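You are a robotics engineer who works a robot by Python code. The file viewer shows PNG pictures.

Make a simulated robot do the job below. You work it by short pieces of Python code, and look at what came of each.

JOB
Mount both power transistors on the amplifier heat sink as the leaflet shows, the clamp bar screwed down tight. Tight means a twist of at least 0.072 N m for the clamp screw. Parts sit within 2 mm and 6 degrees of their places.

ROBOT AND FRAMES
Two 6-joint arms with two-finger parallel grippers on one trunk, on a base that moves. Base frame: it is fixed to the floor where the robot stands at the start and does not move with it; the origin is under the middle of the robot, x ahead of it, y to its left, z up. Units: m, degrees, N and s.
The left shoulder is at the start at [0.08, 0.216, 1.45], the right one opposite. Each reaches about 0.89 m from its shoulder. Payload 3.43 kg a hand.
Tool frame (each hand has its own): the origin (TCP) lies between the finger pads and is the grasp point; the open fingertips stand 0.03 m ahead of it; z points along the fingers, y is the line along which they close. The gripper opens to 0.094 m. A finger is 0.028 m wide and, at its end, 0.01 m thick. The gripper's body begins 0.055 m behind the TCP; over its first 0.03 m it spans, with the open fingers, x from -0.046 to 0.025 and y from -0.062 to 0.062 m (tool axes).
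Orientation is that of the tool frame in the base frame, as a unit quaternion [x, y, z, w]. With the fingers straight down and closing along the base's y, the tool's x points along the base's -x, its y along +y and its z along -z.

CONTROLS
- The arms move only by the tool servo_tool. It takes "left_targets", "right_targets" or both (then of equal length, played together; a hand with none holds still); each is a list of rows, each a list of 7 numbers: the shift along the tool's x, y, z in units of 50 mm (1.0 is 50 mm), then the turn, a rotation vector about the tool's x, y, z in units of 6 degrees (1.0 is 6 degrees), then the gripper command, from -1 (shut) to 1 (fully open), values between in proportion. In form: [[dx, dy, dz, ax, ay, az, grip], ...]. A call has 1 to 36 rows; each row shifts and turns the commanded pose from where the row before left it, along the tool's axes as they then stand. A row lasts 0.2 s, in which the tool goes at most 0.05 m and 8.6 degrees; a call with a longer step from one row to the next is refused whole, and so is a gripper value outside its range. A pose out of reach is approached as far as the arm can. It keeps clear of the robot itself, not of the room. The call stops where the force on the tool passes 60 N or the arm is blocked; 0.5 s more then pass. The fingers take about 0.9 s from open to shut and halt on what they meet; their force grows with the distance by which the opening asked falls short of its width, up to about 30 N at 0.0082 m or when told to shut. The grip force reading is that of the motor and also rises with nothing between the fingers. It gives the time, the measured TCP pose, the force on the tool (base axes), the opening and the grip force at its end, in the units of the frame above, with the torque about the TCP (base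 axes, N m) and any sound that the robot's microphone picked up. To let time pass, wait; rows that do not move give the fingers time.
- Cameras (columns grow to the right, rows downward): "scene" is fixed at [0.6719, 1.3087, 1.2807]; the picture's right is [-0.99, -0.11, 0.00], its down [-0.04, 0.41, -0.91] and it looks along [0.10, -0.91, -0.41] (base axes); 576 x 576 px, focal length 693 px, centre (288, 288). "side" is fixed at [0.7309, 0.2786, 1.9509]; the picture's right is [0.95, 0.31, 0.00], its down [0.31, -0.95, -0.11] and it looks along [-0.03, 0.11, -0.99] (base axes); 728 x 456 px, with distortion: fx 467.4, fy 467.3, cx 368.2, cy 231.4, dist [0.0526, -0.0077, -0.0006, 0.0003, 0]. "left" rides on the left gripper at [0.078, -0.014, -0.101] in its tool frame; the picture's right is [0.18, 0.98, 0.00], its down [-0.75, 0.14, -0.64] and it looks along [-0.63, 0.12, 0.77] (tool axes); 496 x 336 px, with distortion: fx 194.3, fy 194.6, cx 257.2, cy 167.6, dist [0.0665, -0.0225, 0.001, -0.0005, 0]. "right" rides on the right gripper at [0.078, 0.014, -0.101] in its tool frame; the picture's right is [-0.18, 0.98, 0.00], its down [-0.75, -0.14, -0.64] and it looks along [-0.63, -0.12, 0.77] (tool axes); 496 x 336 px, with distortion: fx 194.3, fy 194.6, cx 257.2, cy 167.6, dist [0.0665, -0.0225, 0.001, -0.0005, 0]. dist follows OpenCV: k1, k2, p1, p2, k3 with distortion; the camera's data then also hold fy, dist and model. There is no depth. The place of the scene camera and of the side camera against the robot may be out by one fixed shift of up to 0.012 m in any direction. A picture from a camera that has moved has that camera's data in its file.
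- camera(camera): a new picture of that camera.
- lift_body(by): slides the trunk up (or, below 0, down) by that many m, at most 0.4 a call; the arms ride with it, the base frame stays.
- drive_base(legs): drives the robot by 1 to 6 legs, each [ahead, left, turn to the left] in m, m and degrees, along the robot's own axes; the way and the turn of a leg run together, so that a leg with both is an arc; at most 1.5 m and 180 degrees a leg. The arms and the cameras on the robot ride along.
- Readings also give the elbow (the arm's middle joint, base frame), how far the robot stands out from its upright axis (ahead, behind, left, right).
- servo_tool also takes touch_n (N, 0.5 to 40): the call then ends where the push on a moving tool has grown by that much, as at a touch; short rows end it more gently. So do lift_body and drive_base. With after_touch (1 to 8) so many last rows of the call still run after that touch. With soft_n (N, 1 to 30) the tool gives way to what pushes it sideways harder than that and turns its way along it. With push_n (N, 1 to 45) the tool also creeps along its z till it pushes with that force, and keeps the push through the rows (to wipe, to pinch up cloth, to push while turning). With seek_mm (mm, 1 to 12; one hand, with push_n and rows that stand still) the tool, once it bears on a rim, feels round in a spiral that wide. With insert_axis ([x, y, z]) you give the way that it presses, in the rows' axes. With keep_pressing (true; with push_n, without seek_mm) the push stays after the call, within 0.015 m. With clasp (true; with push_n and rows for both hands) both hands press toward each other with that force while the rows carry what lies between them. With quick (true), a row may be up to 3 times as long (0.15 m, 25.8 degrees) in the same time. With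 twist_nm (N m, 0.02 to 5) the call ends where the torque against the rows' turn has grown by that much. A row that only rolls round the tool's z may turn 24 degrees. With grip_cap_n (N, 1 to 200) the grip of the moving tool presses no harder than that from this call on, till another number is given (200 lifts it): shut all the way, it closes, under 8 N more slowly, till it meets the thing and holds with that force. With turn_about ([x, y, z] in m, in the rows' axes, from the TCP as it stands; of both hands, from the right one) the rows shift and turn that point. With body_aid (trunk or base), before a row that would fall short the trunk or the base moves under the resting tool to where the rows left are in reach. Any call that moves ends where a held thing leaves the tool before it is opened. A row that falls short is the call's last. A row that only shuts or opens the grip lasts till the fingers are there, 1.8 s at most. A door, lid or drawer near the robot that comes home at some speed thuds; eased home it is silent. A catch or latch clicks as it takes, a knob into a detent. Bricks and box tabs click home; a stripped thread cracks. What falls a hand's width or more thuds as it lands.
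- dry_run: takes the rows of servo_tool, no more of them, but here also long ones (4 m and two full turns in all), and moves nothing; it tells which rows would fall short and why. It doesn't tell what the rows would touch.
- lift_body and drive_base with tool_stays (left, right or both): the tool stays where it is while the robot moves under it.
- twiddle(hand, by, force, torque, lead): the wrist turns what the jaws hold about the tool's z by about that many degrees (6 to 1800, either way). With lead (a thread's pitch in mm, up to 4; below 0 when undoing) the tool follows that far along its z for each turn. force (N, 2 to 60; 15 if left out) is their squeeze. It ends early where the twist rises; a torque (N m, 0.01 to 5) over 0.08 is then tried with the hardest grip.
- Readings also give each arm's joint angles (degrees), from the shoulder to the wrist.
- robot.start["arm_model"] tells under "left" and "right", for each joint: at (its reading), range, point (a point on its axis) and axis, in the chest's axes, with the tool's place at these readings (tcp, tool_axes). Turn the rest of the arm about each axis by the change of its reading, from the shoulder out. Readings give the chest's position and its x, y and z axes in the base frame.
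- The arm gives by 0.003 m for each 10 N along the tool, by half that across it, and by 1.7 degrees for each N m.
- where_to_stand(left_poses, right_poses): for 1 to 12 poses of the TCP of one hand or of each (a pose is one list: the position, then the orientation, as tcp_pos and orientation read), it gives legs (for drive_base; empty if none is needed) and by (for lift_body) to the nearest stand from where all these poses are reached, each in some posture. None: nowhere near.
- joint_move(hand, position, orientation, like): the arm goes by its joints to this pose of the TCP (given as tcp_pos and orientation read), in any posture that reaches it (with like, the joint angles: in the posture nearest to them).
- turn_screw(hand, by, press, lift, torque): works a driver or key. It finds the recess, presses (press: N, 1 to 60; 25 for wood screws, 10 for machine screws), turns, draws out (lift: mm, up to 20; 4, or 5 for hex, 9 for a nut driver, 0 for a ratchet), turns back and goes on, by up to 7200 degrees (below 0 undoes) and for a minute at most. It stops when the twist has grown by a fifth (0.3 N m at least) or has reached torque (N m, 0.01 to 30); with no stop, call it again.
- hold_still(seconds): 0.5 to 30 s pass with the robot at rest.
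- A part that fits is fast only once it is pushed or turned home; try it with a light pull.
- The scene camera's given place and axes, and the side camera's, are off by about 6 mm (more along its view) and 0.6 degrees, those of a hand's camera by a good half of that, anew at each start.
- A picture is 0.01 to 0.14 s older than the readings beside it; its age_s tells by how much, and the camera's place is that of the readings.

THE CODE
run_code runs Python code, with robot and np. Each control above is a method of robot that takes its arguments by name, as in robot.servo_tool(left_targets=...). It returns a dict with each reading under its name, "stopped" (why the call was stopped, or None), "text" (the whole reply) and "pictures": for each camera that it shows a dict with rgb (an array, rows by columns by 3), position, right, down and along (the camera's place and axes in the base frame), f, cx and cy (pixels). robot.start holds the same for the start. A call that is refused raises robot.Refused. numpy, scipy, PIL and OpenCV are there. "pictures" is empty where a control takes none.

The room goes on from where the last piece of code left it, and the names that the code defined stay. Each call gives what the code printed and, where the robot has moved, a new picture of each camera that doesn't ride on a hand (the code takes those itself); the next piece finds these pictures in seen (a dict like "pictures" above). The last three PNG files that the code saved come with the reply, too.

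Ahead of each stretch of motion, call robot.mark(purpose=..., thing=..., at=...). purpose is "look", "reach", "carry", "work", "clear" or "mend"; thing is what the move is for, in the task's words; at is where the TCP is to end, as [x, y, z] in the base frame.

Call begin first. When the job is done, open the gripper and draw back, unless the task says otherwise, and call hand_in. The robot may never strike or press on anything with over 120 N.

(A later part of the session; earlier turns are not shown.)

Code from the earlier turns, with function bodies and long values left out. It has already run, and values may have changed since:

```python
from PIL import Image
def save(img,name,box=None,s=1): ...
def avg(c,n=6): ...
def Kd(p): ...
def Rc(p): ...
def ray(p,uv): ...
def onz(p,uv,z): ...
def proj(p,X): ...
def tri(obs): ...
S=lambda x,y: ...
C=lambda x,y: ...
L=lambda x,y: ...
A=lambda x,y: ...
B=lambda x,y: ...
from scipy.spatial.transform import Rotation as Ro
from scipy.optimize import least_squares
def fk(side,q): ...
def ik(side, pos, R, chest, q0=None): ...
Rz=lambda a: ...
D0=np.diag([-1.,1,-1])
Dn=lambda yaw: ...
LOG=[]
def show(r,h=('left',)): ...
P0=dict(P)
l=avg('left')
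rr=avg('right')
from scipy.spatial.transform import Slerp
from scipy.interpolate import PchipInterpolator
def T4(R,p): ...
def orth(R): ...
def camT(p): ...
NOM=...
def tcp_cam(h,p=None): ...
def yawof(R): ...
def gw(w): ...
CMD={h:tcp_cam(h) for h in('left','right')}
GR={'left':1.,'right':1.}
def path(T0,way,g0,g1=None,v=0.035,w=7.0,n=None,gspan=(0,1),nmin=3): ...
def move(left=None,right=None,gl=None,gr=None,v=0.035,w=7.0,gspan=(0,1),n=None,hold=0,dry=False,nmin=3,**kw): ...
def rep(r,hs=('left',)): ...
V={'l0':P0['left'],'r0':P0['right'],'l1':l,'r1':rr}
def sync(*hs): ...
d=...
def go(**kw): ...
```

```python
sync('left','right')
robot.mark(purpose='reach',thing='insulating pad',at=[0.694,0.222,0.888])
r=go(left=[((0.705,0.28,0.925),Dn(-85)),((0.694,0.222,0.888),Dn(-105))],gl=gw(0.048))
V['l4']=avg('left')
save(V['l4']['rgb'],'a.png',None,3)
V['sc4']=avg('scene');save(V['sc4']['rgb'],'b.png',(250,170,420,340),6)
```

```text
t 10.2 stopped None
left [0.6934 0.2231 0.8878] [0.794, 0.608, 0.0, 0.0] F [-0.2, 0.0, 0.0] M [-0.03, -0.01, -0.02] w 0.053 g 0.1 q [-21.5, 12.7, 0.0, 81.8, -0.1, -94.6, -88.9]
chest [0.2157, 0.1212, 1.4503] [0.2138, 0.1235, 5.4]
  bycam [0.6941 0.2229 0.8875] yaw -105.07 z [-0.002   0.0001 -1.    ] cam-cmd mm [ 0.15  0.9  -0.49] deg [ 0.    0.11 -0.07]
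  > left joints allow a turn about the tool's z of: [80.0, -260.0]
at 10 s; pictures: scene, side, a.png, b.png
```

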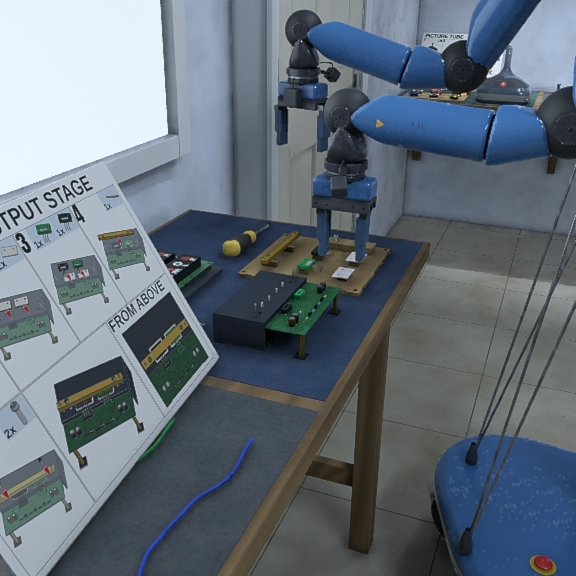

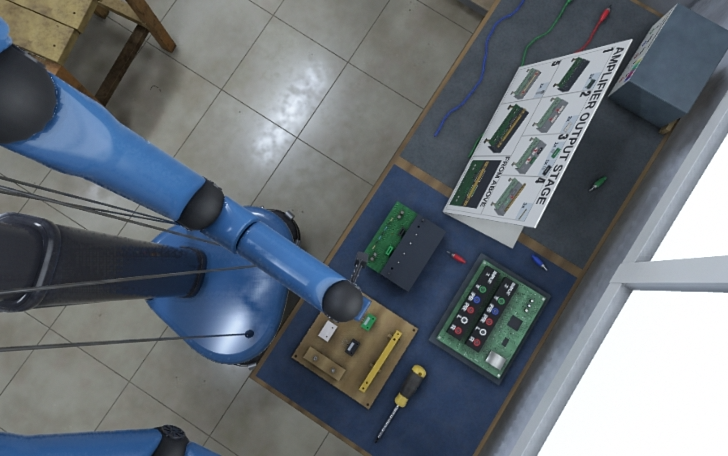

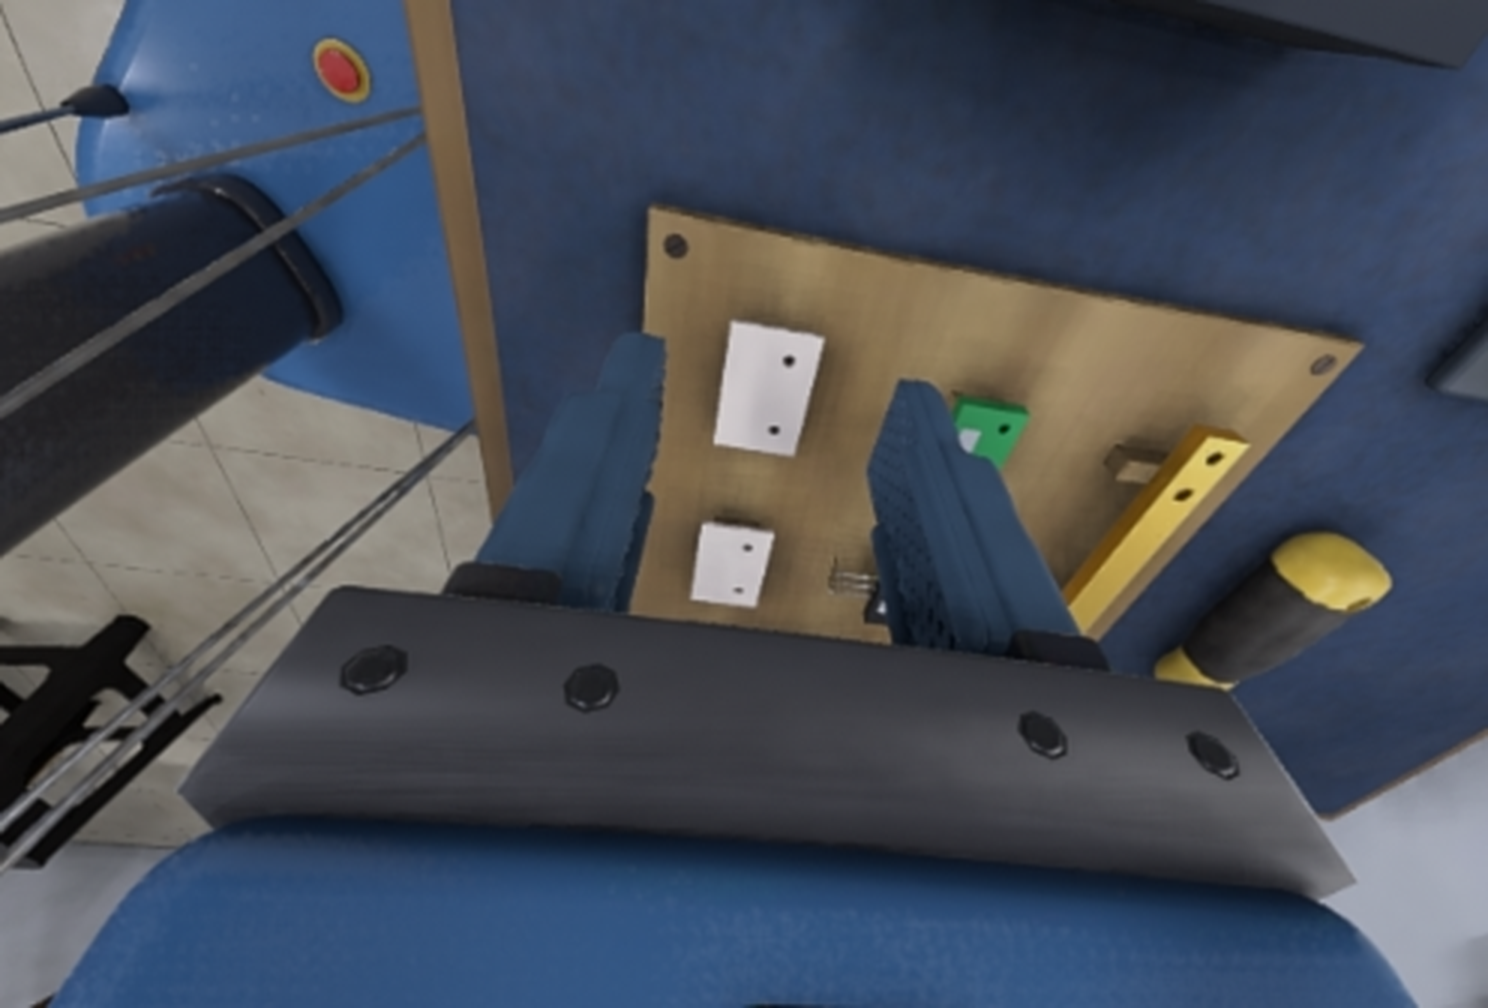

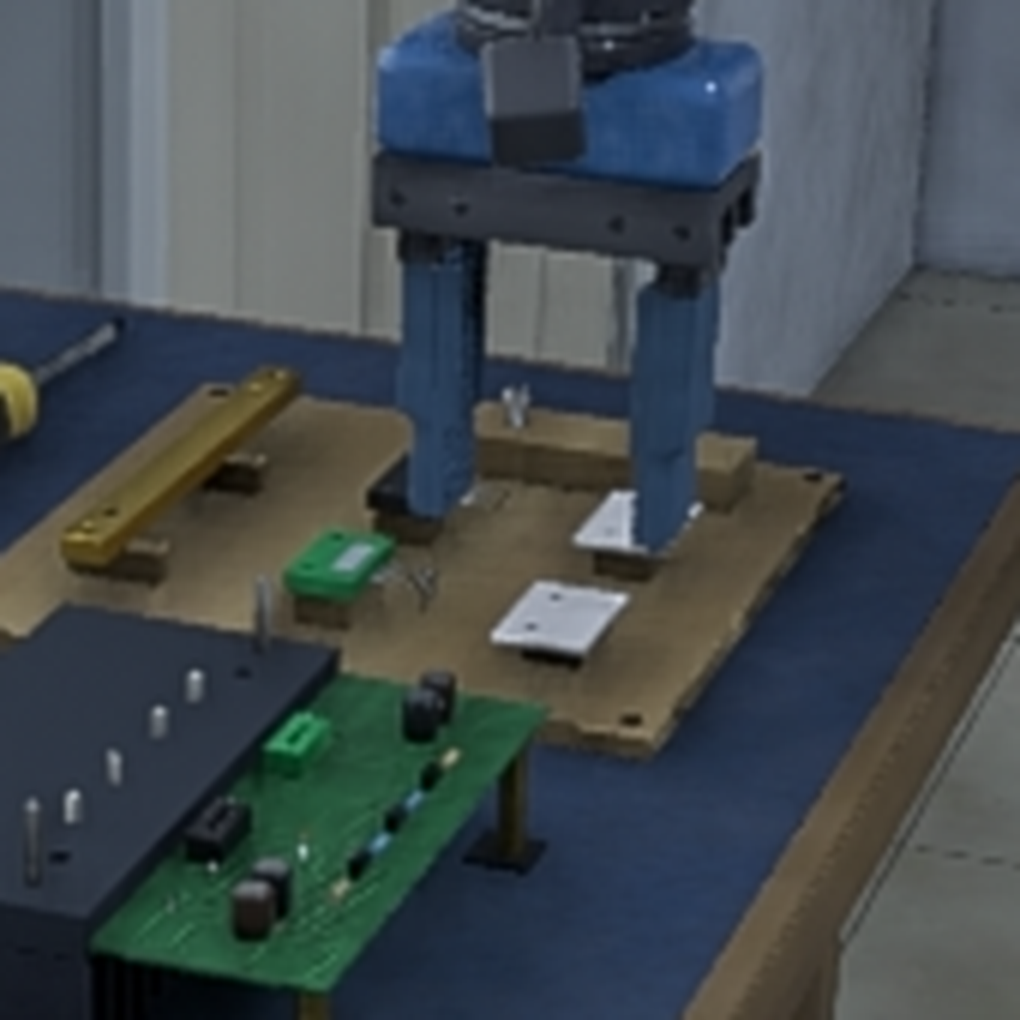

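```python
def gray(p): return (np.asarray(p['rgb'],float)@[.3,.5,.2])
def blob(p,uv,r=4,sign=-1,ch=None):
    g=gray(p) if ch is None else np.asarray(p['rgb'],float)[...,ch]
    x0,y0=int(round(uv[0])),int(round(uv[1]))
    ys,xs=np.mgrid[max(0,y0-r):min(g.shape[0],y0+r+1),max(0,x0-r):min(g.shape[1],x0+r+1)]
    m=(xs-uv[0])**2+(ys-uv[1])**2<=(r+.3)**2
    xs,ys=xs[m],ys[m];I=g[ys,xs]
    def f(a):
        dx,dy=xs-a[0],ys-a[1];q=(a[2]*dx+a[3]*dy)**2+(a[4]*dy)**2
        return a[5]+a[6]*np.exp(-q**1.3)-I
    bg=np.median(I);amp=(I.min() if sign<0 else I.max())-bg
    s=least_squares(f,[uv[0],uv[1],2/r,0,2/r,bg,amp],loss='soft_l1',f_scale=4)
    return s.x[:2]
V['side']=P0['side'];V['scene']=P0['scene']
OBS={}
def addobs(v,d,s=3,r=4,off=(0,0),fit=True,sig=0.15,**k):
    for n,xy in d.items():
        uv=np.array([off[0]+(xy[0]+.5)/s-.5,off[1]+(xy[1]+.5)/s-.5])
        u2=blob(V[v],uv,r,**k) if fit else uv
        if np.linalg.norm(u2-uv)>1.2: print('far',v,n,u2-uv);continue
        OBS[v,n]=(u2,sig)
addobs('l1',dict(holeR=(293,155),holeL=(577,306),t2=(112,264)),r=5)
addobs('l2',dict(holeR=(401,297),holeL=(666,375),t2=(269,421),p1b=(23,50),p1a=(95,72),gb=(64,232),ga=(121,248),b1=(170,381),b2=(135,371)))
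addobs('l3',dict(holeR=(696,480),t1=(418,340),t4=(62,470),p1a=(424,441),p1b=(379,457),p2a=(282,489),p2b=(241,501)))
addobs('l4',dict(p1a=(789,360),p1b=(774,430),p2a=(748,548),p2b=(739,590),ga=(1004,428),b1=(1215,458),b2=(1183,495)))
addobs('l4',dict(t1=(675,245),t2=(1323,364)),r=6,sig=.3)
addobs('l0',dict(t4=(106,133),t1=(390,247),p2b=(222,230),p2a=(254,243),holeR=(441,365),holeL=(556,398)),s=2,r=3,sig=.25)
addobs('r0',dict(t4=(709,70),t1=(959,90)),s=2,sig=.3)
addobs('r1',dict(t3=(622,131),t2=(981,203),b4=(674,75),b3=(706,81),b2=(936,134),b1=(964,141)),sig=.25)
addobs('r2',dict(t3=(691,121),t2=(1032,246),b4=(761,73),b3=(791,85),b2=(1007,173),b1=(1032,183),ga=(1118,13)),sig=.25)
addobs('r3',dict(t3=(922,466),t4=(1346,313),p2b=(1265,479),p2a=(1263,509)),sig=.25)
addobs('side',dict(holeL=(693,183),holeR=(560,391),t1=(314,467),t2=(669,700),t3=(439,1073),t4=(79,831),p1a=(352,547),p1b=(324,591),p2a=(262,689),p2b=(233,733),ga=(466,644),gb=(440,685),b1=(590,719),b2=(572,747),b3=(434,963),b4=(416,991)),s=5,r=2,off=(280,190))
addobs('scene',dict(holeL=(349,514),holeR=(502,360),t1=(826,400),t2=(268,307),t3=(482,127),t4=(977,197),p1a=(741,322),p1b=(763,297)),s=5,r=2,off=(190,210),sig=.25)
addobs('l1',dict(c1=(601,201),c2=(630,217)),sign=1,r=5,sig=.3)
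addobs('l2',dict(c1=(675,272),c2=(705,280)),sign=1,r=5,sig=.3)
addobs('l3',dict(c1=(944,275),c2=(987,261)),sign=1,r=5,sig=.3)
addobs('l1',dict(pcbNL=(697,178)),fit=False,sig=.5)
addobs('l2',dict(pcbNR=(314,66),pcbNL=(762,227)),fit=False,sig=.5)
addobs('l3',dict(pcbNR=(543,327),pcbNL=(1035,142)),fit=False,sig=.5)
# tcp readings for each view
def quatT(r,h): return T4(Ro.from_quat(r[h+'_orientation']).as_matrix(),r[h+'_tcp_pos'])
def jointT(r,h):
    T,_=fk(h,r[h+'_joint angles']);return T4(orth(np.array(r['chest axes']).T),r['chest position'])@T
for h,r_,T,Cm in LOG: print(h,'read-cam',np.round((quatT(r_,h)[:3,3]-T[:3,3])*1e3,2),'joint-cam',np.round((jointT(r_,h)[:3,3]-T[:3,3])*1e3,2),np.round(np.degrees(Ro.from_matrix(jointT(r_,h)[:3,:3]@T[:3,:3].T).as_rotvec()),2))
def dT(a): return T4(Ro.from_rotvec(np.radians(a[3:])).as_matrix(),np.array(a[:3])/1000)
def withT(p,T):
    q=dict(p);q['position']=T[:3,3];q['right'],q['down'],q['along']=T[:3,:3].T;return q
LEVEL=[['t1','t2','t3','t4'],['holeL','holeR'],['p1a','p1b','p2a','p2b'],['b1','b2','b3','b4'],['ga','gb'],['c1','c2'],['pcbNL','pcbNR']]
def pj(T,K,d,X):
    c=(X-T[:3,3])@T[:3,:3];x=c[:,0]/c[:,2];y=c[:,1]/c[:,2];r2=x*x+y*y;f=1+d[0]*r2+d[1]*r2*r2+d[4]*r2**3
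    return np.c_[K[0,0]*(x*f+2*d[2]*x*y+d[3]*(r2+2*x*x))+K[0,2],K[1,1]*(y*f+d[2]*(r2+2*y*y)+2*d[3]*x*y)+K[1,2]]
def ba(verbose=True):
    global LM,VC,XH
    names=sorted({n for v,n in OBS if sum(1 for vv,nn in OBS if nn==n)>=2});views=sorted({v for v,n in OBS})
    X0=np.array([tri([(V[v],OBS[v,n][0]) for v in views if (v,n) in OBS])[0] for n in names])*1000
    T0={v:camT(V[v]) for v in views};KD={v:Kd(V[v]) for v in views}
    ob={v:([i for i,n in enumerate(names) if (v,n) in OBS],) for v in views}
    ob={v:(i[0],np.array([OBS[v,names[j]][0] for j in i[0]]),np.array([OBS[v,names[j]][1] for j in i[0]])) for v,i in ob.items()}
    def un(x):
        X=x[:3*len(names)].reshape(-1,3)/1000;k=3*len(names);xh={'l':x[k:k+6],'r':x[k+6:k+12]};dv=x[k+12:].reshape(-1,6)
        Ts={}
        for v,a in zip(views,dv):
            if v in('side','scene'): Ts[v]=T0[v]@dT(a)
            else:
                N=NOM['left' if v[0]=='l' else 'right'];Ts[v]=T0[v]@np.linalg.inv(N)@dT(a)@N@dT(xh[v[0]])
        return X,xh,dv,Ts
    def f(x):
        X,xh,dv,Ts=un(x);R=[]
        for v,a in zip(views,dv):
            i,uv,sg=ob[v]
            if len(i): R.append(((pj(Ts[v],*KD[v],X[i])-uv)/sg[:,None]).ravel())
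            R.append(a/(np.r_[[8]*3,[.6]*3] if v in('side','scene') else np.r_[[1.2]*3,[.15]*3] if v in('l0','r0') else np.r_[[.6]*3,[.1]*3]))
        for h in 'lr': R.append(xh[h]/np.r_[[3.]*3,[.4]*3])
        for g in LEVEL:
            z=np.array([X[names.index(n),2] for n in g if n in names])
            if len(z): R.append((z-z.mean())/0.0001)
        for e in EXTRA: R.append(e(dict(zip(names,X)),xh))
        return np.concatenate(R)
    s=least_squares(f,np.r_[X0.ravel(),np.zeros(12+6*len(views))],loss='soft_l1',f_scale=2)
    X,XH,dv,Ts=un(s.x);LM=dict(zip(names,X));VC={v:withT(V[v],Ts[v]) for v in views}
    sg=np.sqrt(np.diag(np.linalg.inv(s.jac.T@s.jac)));k=3*len(names)
    print('cost',s.cost,'XH',XH,'sig',sg[k:k+12])
    if verbose:
        for v,a in zip(views,dv):
            i,uv,_=ob[v]
            if len(i):
                e=pj(Ts[v],*KD[v],X[i])-uv;print(v,np.round(a,2),'rms %.2f'%np.sqrt((e**2).mean()),names[i[np.argmax(np.abs(e).max(1))]],'%.2f'%np.abs(e).max())
        for j,n in enumerate(names): print(n,LM[n]*1000,np.round(sg[3*j:3*j+3],2))
EXTRA=[]
ba()
```

```text
far l2 gb [ 6.9418 24.1492]
far l3 p2b [1.7319 1.8112]
far l0 holeR [-1.9502  2.1995]
far l0 holeL [-0.9522  4.6109]
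far r3 p2b [-2.227  -7.8615]
far r3 p2a [-0.4679  4.6145]
far side gb [-5.4238  5.8955]
left read-cam [-0.09  0.95 -0.39] joint-cam [-1.08 -0.87  0.12] [ 0.03  0.04 -0.02]
right read-cam [ 0.43 -1.44 -0.18] joint-cam [-0.82 -2.04  1.35] [ 0.01 -0.04 -0.1 ]
left read-cam [ 0.84  0.82 -0.24] joint-cam [-0.91  0.6   0.17] [-0.01  0.04  0.08]
right read-cam [ 0.26 -0.78  0.84] joint-cam [-1.2  -1.53  0.79] [ 0.13  0.05 -0.27]
left read-cam [-0.75  0.2   0.29] joint-cam [-1.38 -0.27  0.6 ] [ 0.13 -0.05  0.02]
cost 26.06308413845425 XH {'l': array([-0.1309,  0.3078,  6.3216, -0.1022,  0.0621,  0.1011]), 'r': array([-0.9437,  3.4507, -1.1592,  0.0093,  0.1986,  0.1893])} sig [0.5866 1.6063 1.8866 0.1267 0.1012 0.1002 1.3476 2.1853 2.0125 0.2655 0.1738 0.1263]
l0 [ 0.13  0.16 -0.1  -0.    0.    0.01] rms 0.04 p2a 0.07
l1 [ 0.2   0.35 -0.01 -0.02  0.01  0.03] rms 0.25 pcbNL 0.61
l2 [-0.17 -0.57  0.05  0.02  0.03 -0.  ] rms 0.11 pcbNL 0.35
l3 [-0.1   0.6  -0.18  0.01 -0.04 -0.08] rms 0.22 pcbNL 0.81
l4 [-0.08 -0.4   0.29 -0.01  0.    0.04] rms 0.07 t2 0.22
r0 [-0.81  0.27 -0.42 -0.05 -0.06  0.  ] rms 0.05 t4 0.10
r1 [-0.13  0.   -0.15  0.   -0.01 -0.01] rms 0.06 b2 0.11
r2 [ 0.27 -0.09  0.18  0.02  0.04 -0.02] rms 0.06 ga 0.11
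r3 [-0.   -0.03 -0.04 -0.03  0.    0.03] rms 0.08 t3 0.10
scene [ 4.08 -2.53  3.34  0.06  0.09 -0.64] rms 0.31 p1b 0.94
side [-0.48 10.05 -2.63 -0.16 -0.24  0.29] rms 0.05 p2a 0.14
b1 [829.6747 175.984  829.4124] [0.64 0.62 2.44]
b2 [825.653  161.5611 829.4019] [0.65 0.63 2.44]
b3 [793.6058  48.3247 829.4065] [0.72 0.73 2.44]
b4 [789.5374  33.9169 829.4064] [0.73 0.74 2.44]
c1 [749.4297 439.5949 854.6496] [0.82 0.61 2.9 ]
c2 [752.6754 452.1189 854.6499] [0.85 0.6  2.9 ]
ga [763.6386 191.6563 827.6906] [0.58 0.6  2.44]
holeL [800.9323 431.7441 848.241 ] [0.63 0.59 2.44]
holeR [770.092  317.903  848.2559] [0.55 0.56 2.44]
p1a [698.1636 218.0688 823.42  ] [0.51 0.55 2.45]
p1b [691.8911 194.4404 823.3821] [0.53 0.58 2.45]
p2a [677.9147 142.2803 823.3994] [0.58 0.62 2.45]
p2b [671.5251 118.6084 823.3975] [0.62 0.64 2.45]
pcbNL [732.6012 476.4505 843.6598] [1.03 0.71 3.67]
pcbNR [689.3218 315.0027 843.6587] [0.67 1.79 3.67]
t1 [668.5032 248.0818 809.5897] [0.52 0.52 2.45]
t2 [865.1326 194.7679 809.6019] [0.67 0.64 2.45]
t3 [811.7523  -1.7404 809.5978] [0.75 0.78 2.45]
t4 [615.0184  51.5208 809.5772] [0.69 0.73 2.45]
at 10 s; pictures: none, as the robot has not moved
```

```python
from PIL import ImageDraw
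def zoom(p,box,s,lines=(),pts=(),name=None,gain=1,gam=1):
    a=np.clip(255*(np.asarray(p['rgb'],float)*gain/255)**gam,0,255).astype(np.uint8)
    im=Image.fromarray(a).crop(box);im=im.resize((im.width*s,im.height*s),Image.BICUBIC);d=ImageDraw.Draw(im)
    f=lambda X:[tuple(q) for q in (proj(p,X)-box[:2]+.5)*s-.5]
    for ln in lines: d.line(f(ln),fill=(255,60,60),width=1)
    for X in pts:
        x,y=f(X)[0];d.line([(x-4,y),(x+4,y)],fill=(255,0,255));d.line([(x,y-4),(x,y+4)],fill=(255,0,255))
    if name: im.save(name)
    return im
def fing(T,w):
    out=[]
    for s in(-1,1):
        out.append([(.014,s*w/2,.03),(.014,s*(w/2+.01),.03),(-.014,s*(w/2+.01),.03),(-.014,s*w/2,.03),(.014,s*w/2,.03),(.014,s*w/2,-.03)])
        out.append([(-.014,s*w/2,.03),(-.014,s*w/2,-.03)])
    return [np.array(o)@T[:3,:3].T+T[:3,3] for o in out]
def XC(h): return NOM[h]@dT(XH[h[0]])
def tcpv(v): return camT(VC[v])@np.linalg.inv(XC('left' if v[0]=='l' else 'right'))
def stack(ims,name,ax=0):
    W=max(i.width for i in ims) if ax==0 else sum(i.width for i in ims);H=sum(i.height for i in ims) if ax==0 else max(i.height for i in ims)
    o=Image.new('RGB',(W,H));k=0
    for i in ims:
        o.paste(i,(0,k) if ax==0 else (k,0));k+=i.height if ax==0 else i.width
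    o.save(name)
stack([zoom(VC[v],(150,95,360,215),7,fing(tcpv(v),w),gam=.7) for v,w in(('l1',.0941),('l4',.053))],'a.png')
sc4=dict(VC['scene']);sc4['rgb']=V['sc4']['rgb']
zoom(sc4,(305,195,385,285),12,fing(tcpv('l4'),.053),name='b.png',gam=.7)
print(robot.camera(camera='left').keys(), XC('left'))
```

```text
dict_keys(['stopped', 'text', 'taken', 'pictures']) [[ 0.184  -0.7526 -0.6322  0.0733]
 [ 0.9829  0.1394  0.12   -0.0138]
 [-0.0022 -0.6435  0.7654 -0.0961]
 [ 0.      0.      0.      1.    ]]
at 10 s; pictures: a.png, b.png
```

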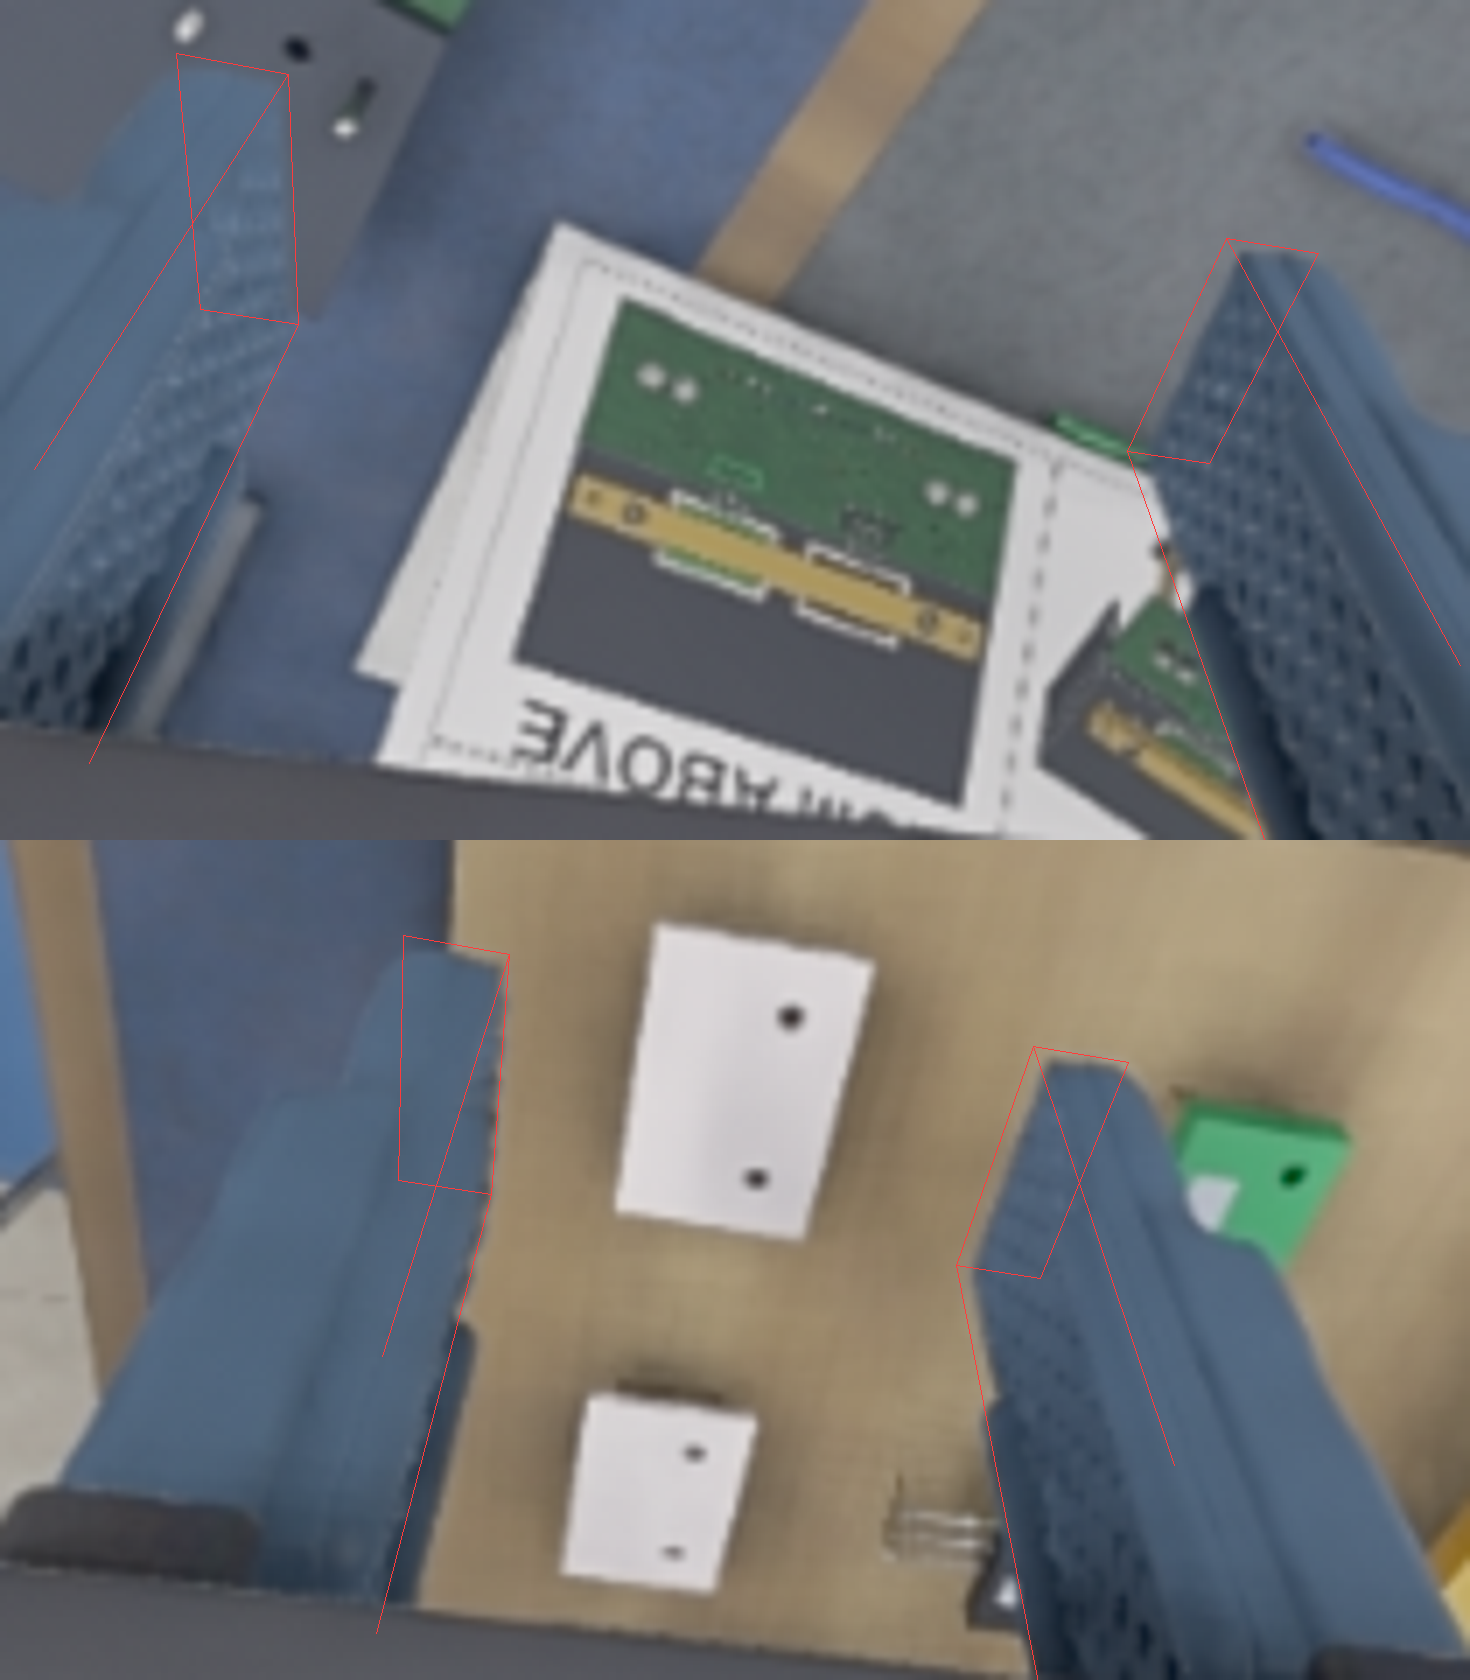

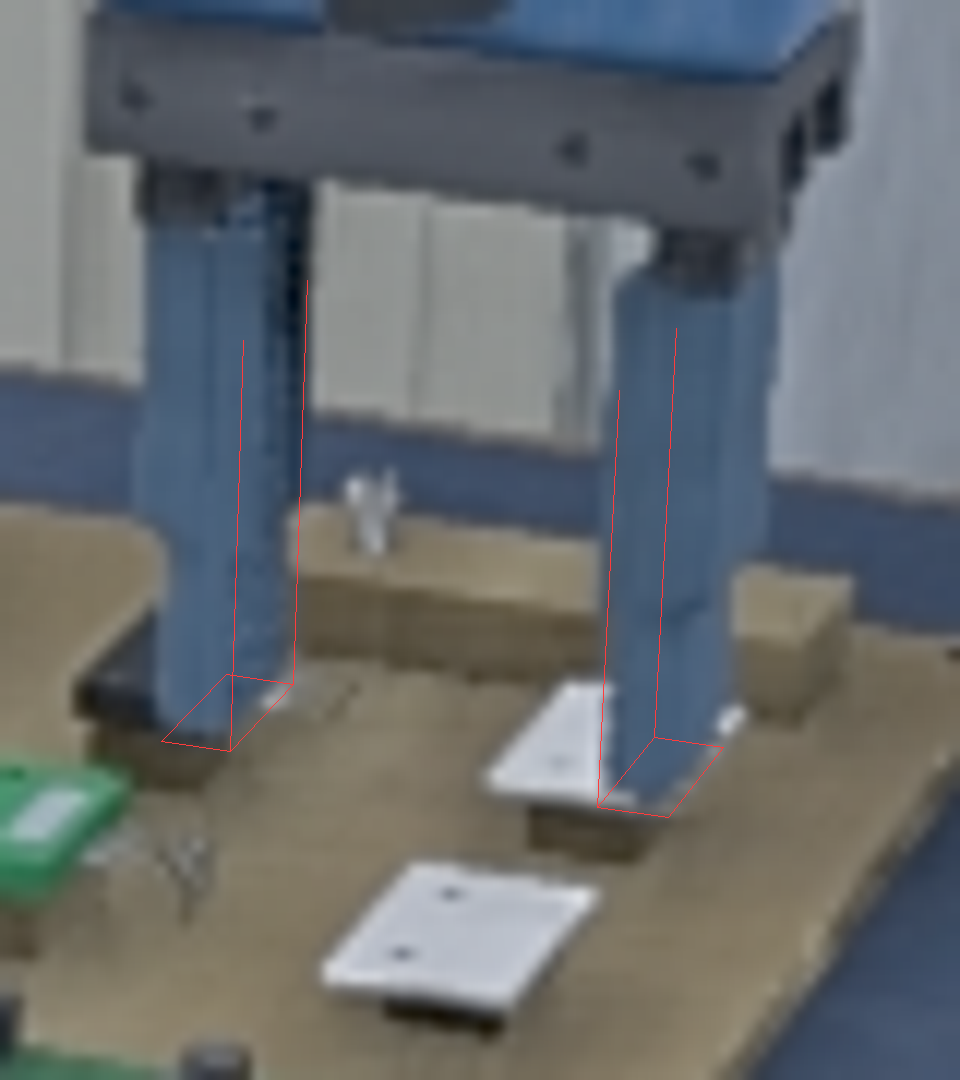

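```python
from scipy.ndimage import map_coordinates, gaussian_filter1d
def edgepts(p,a,b,n=12,rng=3,t0=.15,t1=.85,vec=None):
    a=np.array(a,float);b=np.array(b,float);d=(b-a)/np.linalg.norm(b-a);nn=np.array([-d[1],d[0]]);out=[]
    I=np.asarray(p['rgb'],float);s=np.arange(-rng,rng+.01,.1)
    for t in np.linspace(t0,t1,n):
        c=a+(b-a)*t;pr=np.mean([[map_coordinates(I[...,k],[c[1]+s*nn[1]+o*d[1],c[0]+s*nn[0]+o*d[0]],order=3,mode='nearest') for k in range(3)] for o in(-.5,.5)],0)
        gr=gaussian_filter1d(pr,3,axis=1,order=1,mode='nearest');m=np.linalg.norm(gr,axis=0) if vec is None else np.array(vec)@gr
        i=np.argmax(m);w=np.clip(m-.5*m[i],0,None)*(np.abs(s-s[i])<1.5);out.append(c+nn*(w@s)/w.sum())
    return np.array(out)
# finger tip inner edges: slope y/z of the plane through the camera, tool axes
Xl=XC('left');pt=withT(V['l1'],Xl)
dat=[]
for v,w in(('l1',.0943),('l2',.0869),('l3',.07),('l4',.053)):
    q=dict(pt);q['rgb']=V[v]['rgb']
    for s in(-1,1):
        a,b=proj(q,[(.012,s*(w/2+.001),.029),(-.012,s*(w/2+.001),.029)])
        e=edgepts(q,a,b);rr_=np.array([ray(q,x) for x in e]);sl=rr_[:,1]/rr_[:,2];print(v,s,'%.4f %.4f'%(np.median(sl),sl.std()));dat.append((s,w,np.median(sl)))
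dat=np.array(dat)
for sel in (slice(0,8),slice(0,6)):
    D=dat[sel];A_=np.c_[D[:,2],np.ones(len(D)),-D[:,0]];x=np.linalg.lstsq(A_,D[:,0]*D[:,1]/2,rcond=None)[0];print('h,yc,off',x,(A_@x-D[:,0]*D[:,1]/2)*1e3)
    x=np.linalg.lstsq(A_[:,:2],D[:,0]*D[:,1]/2,rcond=None)[0];print('h,yc',x)
def rectfit(p,cor,z,**k):
    Ls=[]
    for i in range(4):
        e=edgepts(p,cor[i],cor[(i+1)%4],**k);X=np.array([onz(p,x,z)[:2] for x in e]);c=X.mean(0);d=np.linalg.svd(X-c)[2][0];Ls.append((c,d))
    out=[]
    for i in range(4):
        (c1,d1),(c2,d2)=Ls[i-1],Ls[i];t=np.linalg.solve(np.c_[d1,-d2],c2-c1);out.append(c1+d1*t[0])
    return np.array(out)
T3=lambda x,y:((x+.5)/3-.5,(y+.5)/3-.5)
c=rectfit(VC['l4'],[T3(732,321),T3(825,337),T3(795,456),T3(714,444)],LM['p1a'][2]);print(c*1e3,c.mean(0)*1e3,np.linalg.norm(c-np.roll(c,1,0),axis=1)*1e3)
stack([zoom(VC['l1'],(60,25,220,125),9,gam=.7),zoom(VC['l3'],(205,105,365,185),9,gam=.7)],'a.png')
```

```text
l1 -1 -0.2699 0.0014
l1 1 0.5001 0.0008
l2 -1 -0.2428 0.0062
l2 1 0.4719 0.0006
l3 -1 -0.1719 0.0056
l3 1 0.4033 0.0006
l4 -1 -0.1019 0.0009
l4 1 0.3343 0.0005
h,yc,off [ 0.1231 -0.0142  0.0004] [ 0.102  -0.1781 -0.2542  0.0588  0.0161  0.0564  0.1361  0.0629]
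h,yc [ 0.1219 -0.0141]
h,yc,off [ 0.124  -0.0143  0.0007] [ 0.1085 -0.1184 -0.2224  0.0923  0.1139  0.026 ]
h,yc [ 0.122 -0.014]
[[682.7511 231.6178]
 [709.0244 224.6477]
 [697.8325 183.4641]
 [671.6298 190.7468]] [690.3094 207.6191] [42.3571 27.1821 42.6773 27.1959]
at 10 s; pictures: a.png
```

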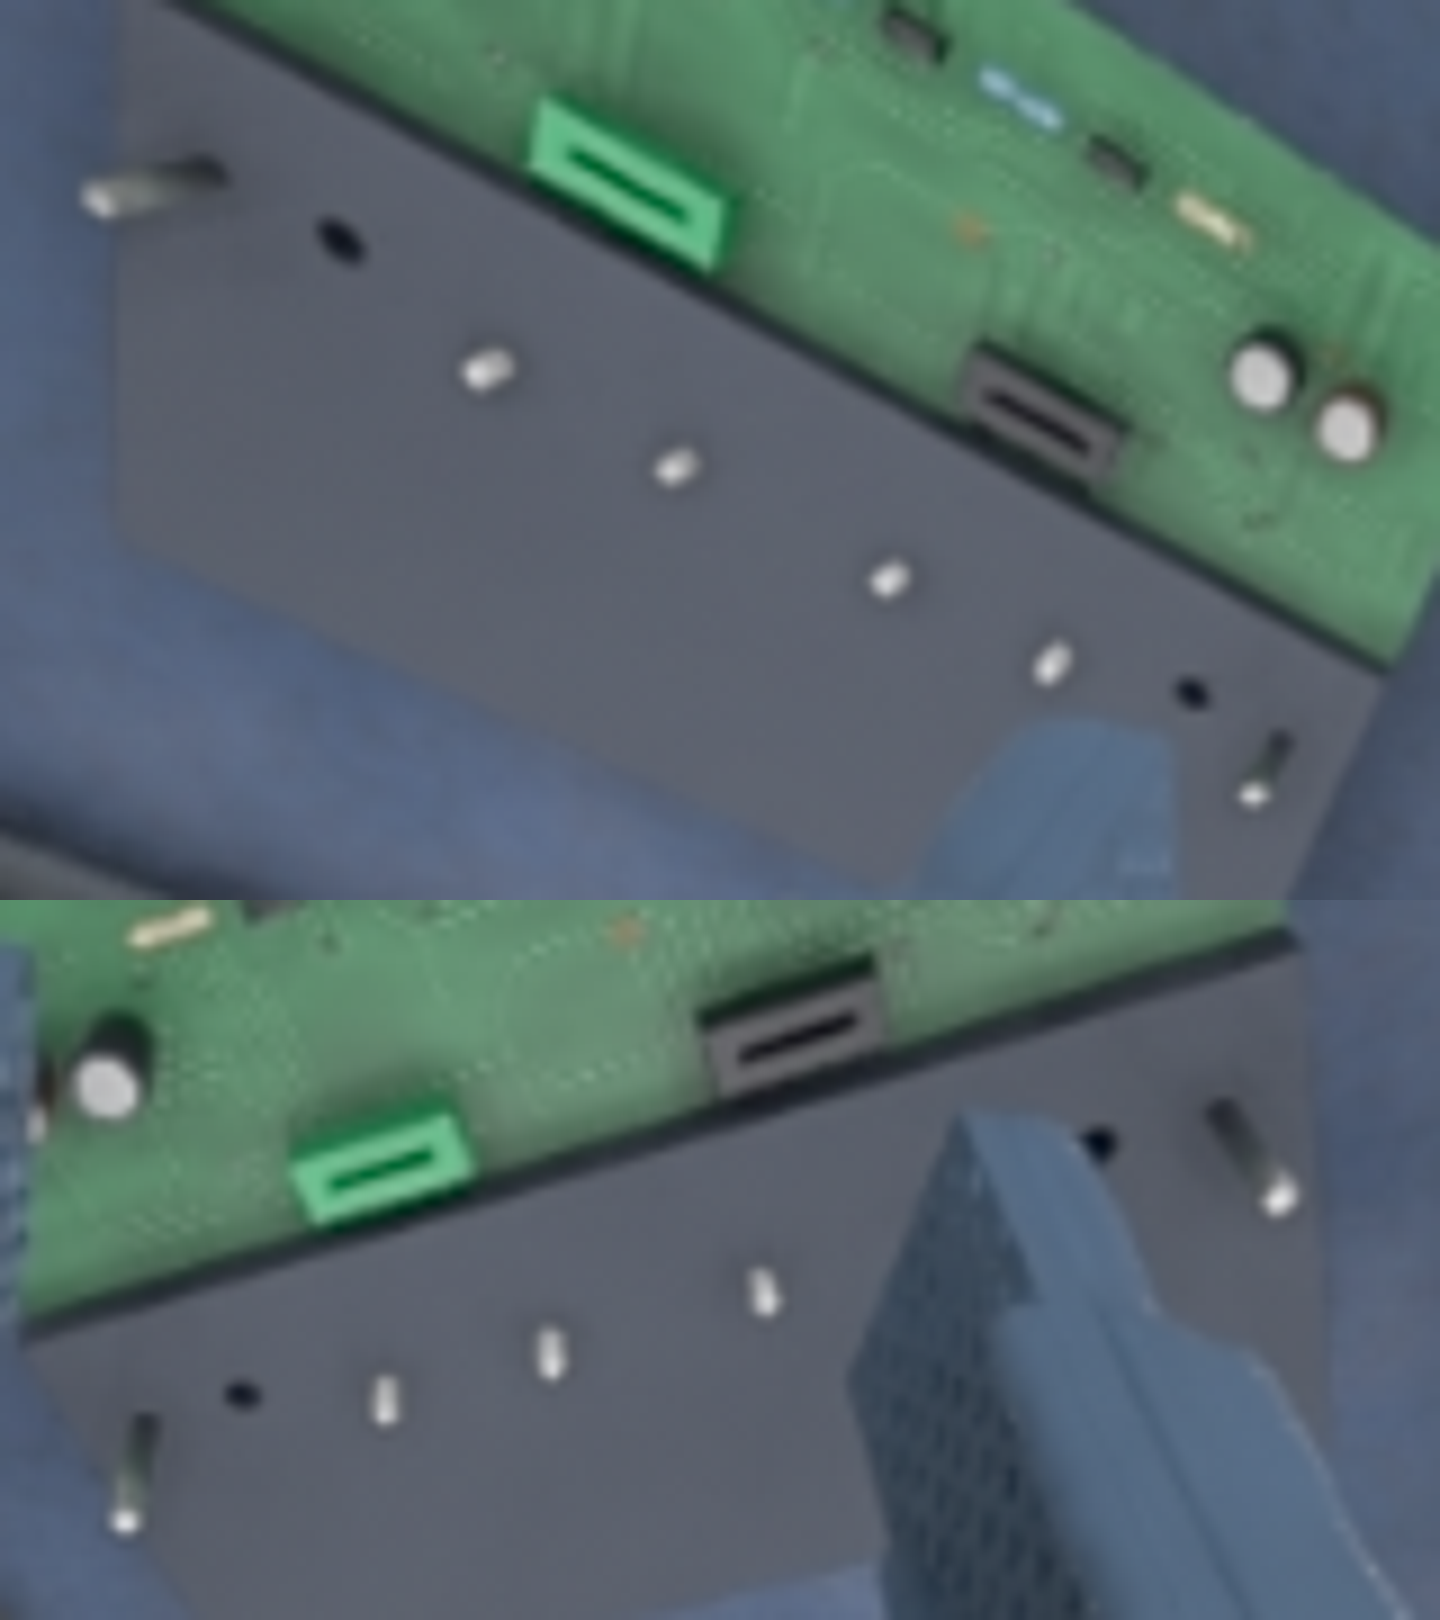

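```python
def ex1(LM,xh):
    t=(NOM['left']@dT(xh['l']))[:3,3];return np.array([(t[2]+.0942)/.0005,(t[1]+.0142)/.0003])
EXTRA=[ex1]
addobs('l1',dict(n4=(342,198),n3=(405,231),n2=(476,268),n1=(530,296)),sign=1,r=4,sig=.25)
addobs('l2',dict(n4=(446,325),n3=(504,342),n1=(623,376)),sign=1,r=4,sig=.25)
addobs('l3',dict(n4=(743,482),n3=(798,466),n2=(869,446)),sign=1,r=4,sig=.25)
addobs('side',dict(n1=(681,222),n2=(653,266),n3=(620,317),n4=(592,361)),s=5,r=2,off=(280,190),sign=1,sig=.2)
addobs('l1',dict(gR=(213,141),gL=(598,339)),fit=False,sig=.4)
addobs('l2',dict(gR=(336,303),gL=(692,404)),fit=False,sig=.4)
addobs('l3',dict(gR=(656,521),gL=(1041,413)),fit=False,sig=.4)
addobs('l1',dict(sG=(389,136),sB=(529,215)),fit=False,sig=.4)
addobs('l2',dict(sG=(478,260),sB=(608,301)),fit=False,sig=.4)
addobs('l3',dict(sG=(742,404),sB=(881,360)),fit=False,sig=.4)
LEVEL+=[['n1','n2','n3','n4'],['gL','gR'],['sG','sB']]
ba(False)
def frame():
    global SO,SU,SV,SYAW
    SO=(LM['holeL']+LM['holeR'])/2;SV=LM['holeL']-LM['holeR'];SV[2]=0;SV/=np.linalg.norm(SV);SU=np.cross(SV,[0,0,1]);SYAW=np.degrees(np.arctan2(SU[1],SU[0]))
frame()
tos=lambda X:np.array([(X-SO)@SU,(X-SO)@SV,X[2]-SO[2]])*1e3
fros=lambda u,v,z:SO+(SU*u+SV*v+np.array([0,0,z]))/1e3
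print(SO,SYAW)
for n in LM: print(n,np.round(LM[n]*1e3,1),np.round(tos(LM[n]),2))
c=rectfit(VC['l4'],[T3(732,321),T3(825,337),T3(795,456),T3(714,444)],LM['p1a'][2]);print(c.mean(0)*1e3,np.linalg.norm(c-np.roll(c,1,0),axis=1)*1e3)
d=(c[0]-c[3])+(c[1]-c[2]);print('yaw',np.degrees(np.arctan2(-d[0],d[1])));d=LM['p1a']-LM['p1b'];print(np.degrees(np.arctan2(-d[0],d[1])))
print(tcpv('l4'),tcp_cam('left'))
```

```text
cost 30.976153477433417 XH {'l': array([-0.4176, -0.8034,  7.7014, -0.1001,  0.0636,  0.1146]), 'r': array([-0.851 ,  2.3707,  0.0453,  0.0244,  0.1828,  0.1751])} sig [0.2896 0.5988 0.5708 0.1231 0.0937 0.0995 1.3341 1.6558 1.1914 0.2603 0.1724 0.1256]
[0.7854 0.3747 0.8466] -15.176650141801609
b1 [829.5 175.9 827.8] [  94.64 -180.31  -18.89]
b2 [825.5 161.5 827.7] [  94.53 -195.28  -18.9 ]
b3 [793.5  48.3 827.7] [  93.27 -312.93  -18.9 ]
b4 [789.4  33.9 827.7] [  93.11 -327.9   -18.9 ]
c1 [749.5 439.3 852.4] [-51.49  53.01   5.77]
c2 [752.8 451.9 852.4] [-51.63  65.97   5.77]
gL [804.  446.4 867.8] [-0.8  74.06 21.17]
gR [765.6 303.9 867.8] [ -0.58 -73.5   21.17]
ga [763.5 191.6 826. ] [  26.82 -182.47  -20.61]
holeL [800.8 431.6 846.6] [-0.   58.95 -0.  ]
holeR [769.9 317.8 846.6] [ -0.   -58.95   0.  ]
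n1 [800.2 411.3 851.1] [ 4.76 39.21  4.45]
n2 [793.9 387.7 851.1] [ 4.88 14.77  4.45]
n3 [786.3 359.2 851.1] [  4.93 -14.75   4.46]
n4 [779.9 335.7 851.1] [  4.94 -39.03   4.45]
p1a [698.  218.  821.7] [ -43.25 -174.12  -24.9 ]
p1b [691.8 194.3 821.7] [ -43.12 -198.56  -24.94]
p2a [677.8 142.2 821.7] [ -42.96 -252.55  -24.92]
p2b [671.4 118.5 821.7] [ -42.93 -277.06  -24.93]
pcbNL [732.7 476.3 841.3] [-77.4   84.26  -5.32]
pcbNR [689.3 314.5 841.3] [-76.93 -83.27  -5.32]
sB [765.8 408.6 846.6] [-27.78  27.55  -0.01]
sG [751.6 355.8 846.6] [-27.66 -27.1   -0.01]
t1 [668.4 248.  807.9] [ -79.71 -152.94  -38.73]
t2 [864.9 194.7 807.9] [ 123.94 -152.92  -38.71]
t3 [811.6  -1.8 807.9] [ 123.9  -356.5   -38.72]
t4 [614.9  51.5 807.9] [ -79.88 -356.56  -38.75]
[690.1851 207.5194] [42.3417 27.1723 42.6628 27.1863]
yaw -15.215031344985952
-14.87569087631083
[[ 0.2607  0.9654 -0.0018  0.6939]
 [ 0.9654 -0.2607 -0.0001  0.2228]
 [-0.0005 -0.0017 -1.      0.8872]
 [ 0.      0.      0.      1.    ]] [[ 0.2601  0.9656 -0.002   0.6941]
 [ 0.9656 -0.2601  0.0001  0.2229]
 [-0.0004 -0.0019 -1.      0.8875]
 [ 0.      0.      0.      1.    ]]
at 10 s; pictures: none, as the robot has not moved
```

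```python
def tcp_cam(h,p=None):
    if p is None: p=robot.camera(camera=h)['pictures'][h]
    return camT(p)@np.linalg.inv(NOM[h])
def path(T0,way,g0,g1=None,v=0.035,w=7.0,n=None,gspan=(0,1),nmin=3,_p=globals().get('_path0',path)):
    globals()['_path0']=_p
    rows,T=_p(T0,way,g0,None,v,w,n,(0,1),nmin)
    if g1 is not None:
        for i,r_ in enumerate(rows):
            if (i+1)/len(rows)>gspan[0]: r_[6]=float(g1)
    return rows,T
CMD['left']=tcpv('l4')
robot.mark(purpose='reach',thing='insulating pad',at=[0.6902,0.2075,0.8482])
r=go(left=[((0.6905,0.2095,0.868),Dn(-105.1)),((0.6902,0.2075,0.8482),Dn(-105.1))],gl=gw(0.040),v=0.015,hold=1)
V['l5']=avg('left');V['sc5']=avg('scene')
save(V['l5']['rgb'],'a.png',None,3)
def fixed(c,rgb=None):
    q=dict(VC[c]);q['rgb']=avg(c)['rgb'] if rgb is None else rgb;return q
zoom(fixed('scene'),(315,235,375,295),16,name='b.png',gam=.7)
```

```text
t 11.4 stopped None
left [0.6919 0.208  0.8488] [0.794, 0.608, 0.0, 0.0] F [-0.5, 0.2, 0.5] M [0.03, -0.01, 0.03] w 0.0398 g 0.1 q [-23.5, 13.7, 0.0, 73.4, -0.1, -87.1, -86.9]
chest [0.2159, 0.1211, 1.4503] [0.2138, 0.1235, 5.4]
  bycam [0.6908 0.209  0.8477] yaw -105.05 z [-0.0012  0.0023 -1.    ] cam-cmd mm [ 0.56  1.53 -0.48] deg [0.13 0.07 0.05]
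  > left joints allow a turn about the tool's z of: [80.0, -250.0]
at 11 s; pictures: scene, side, a.png, b.png
```

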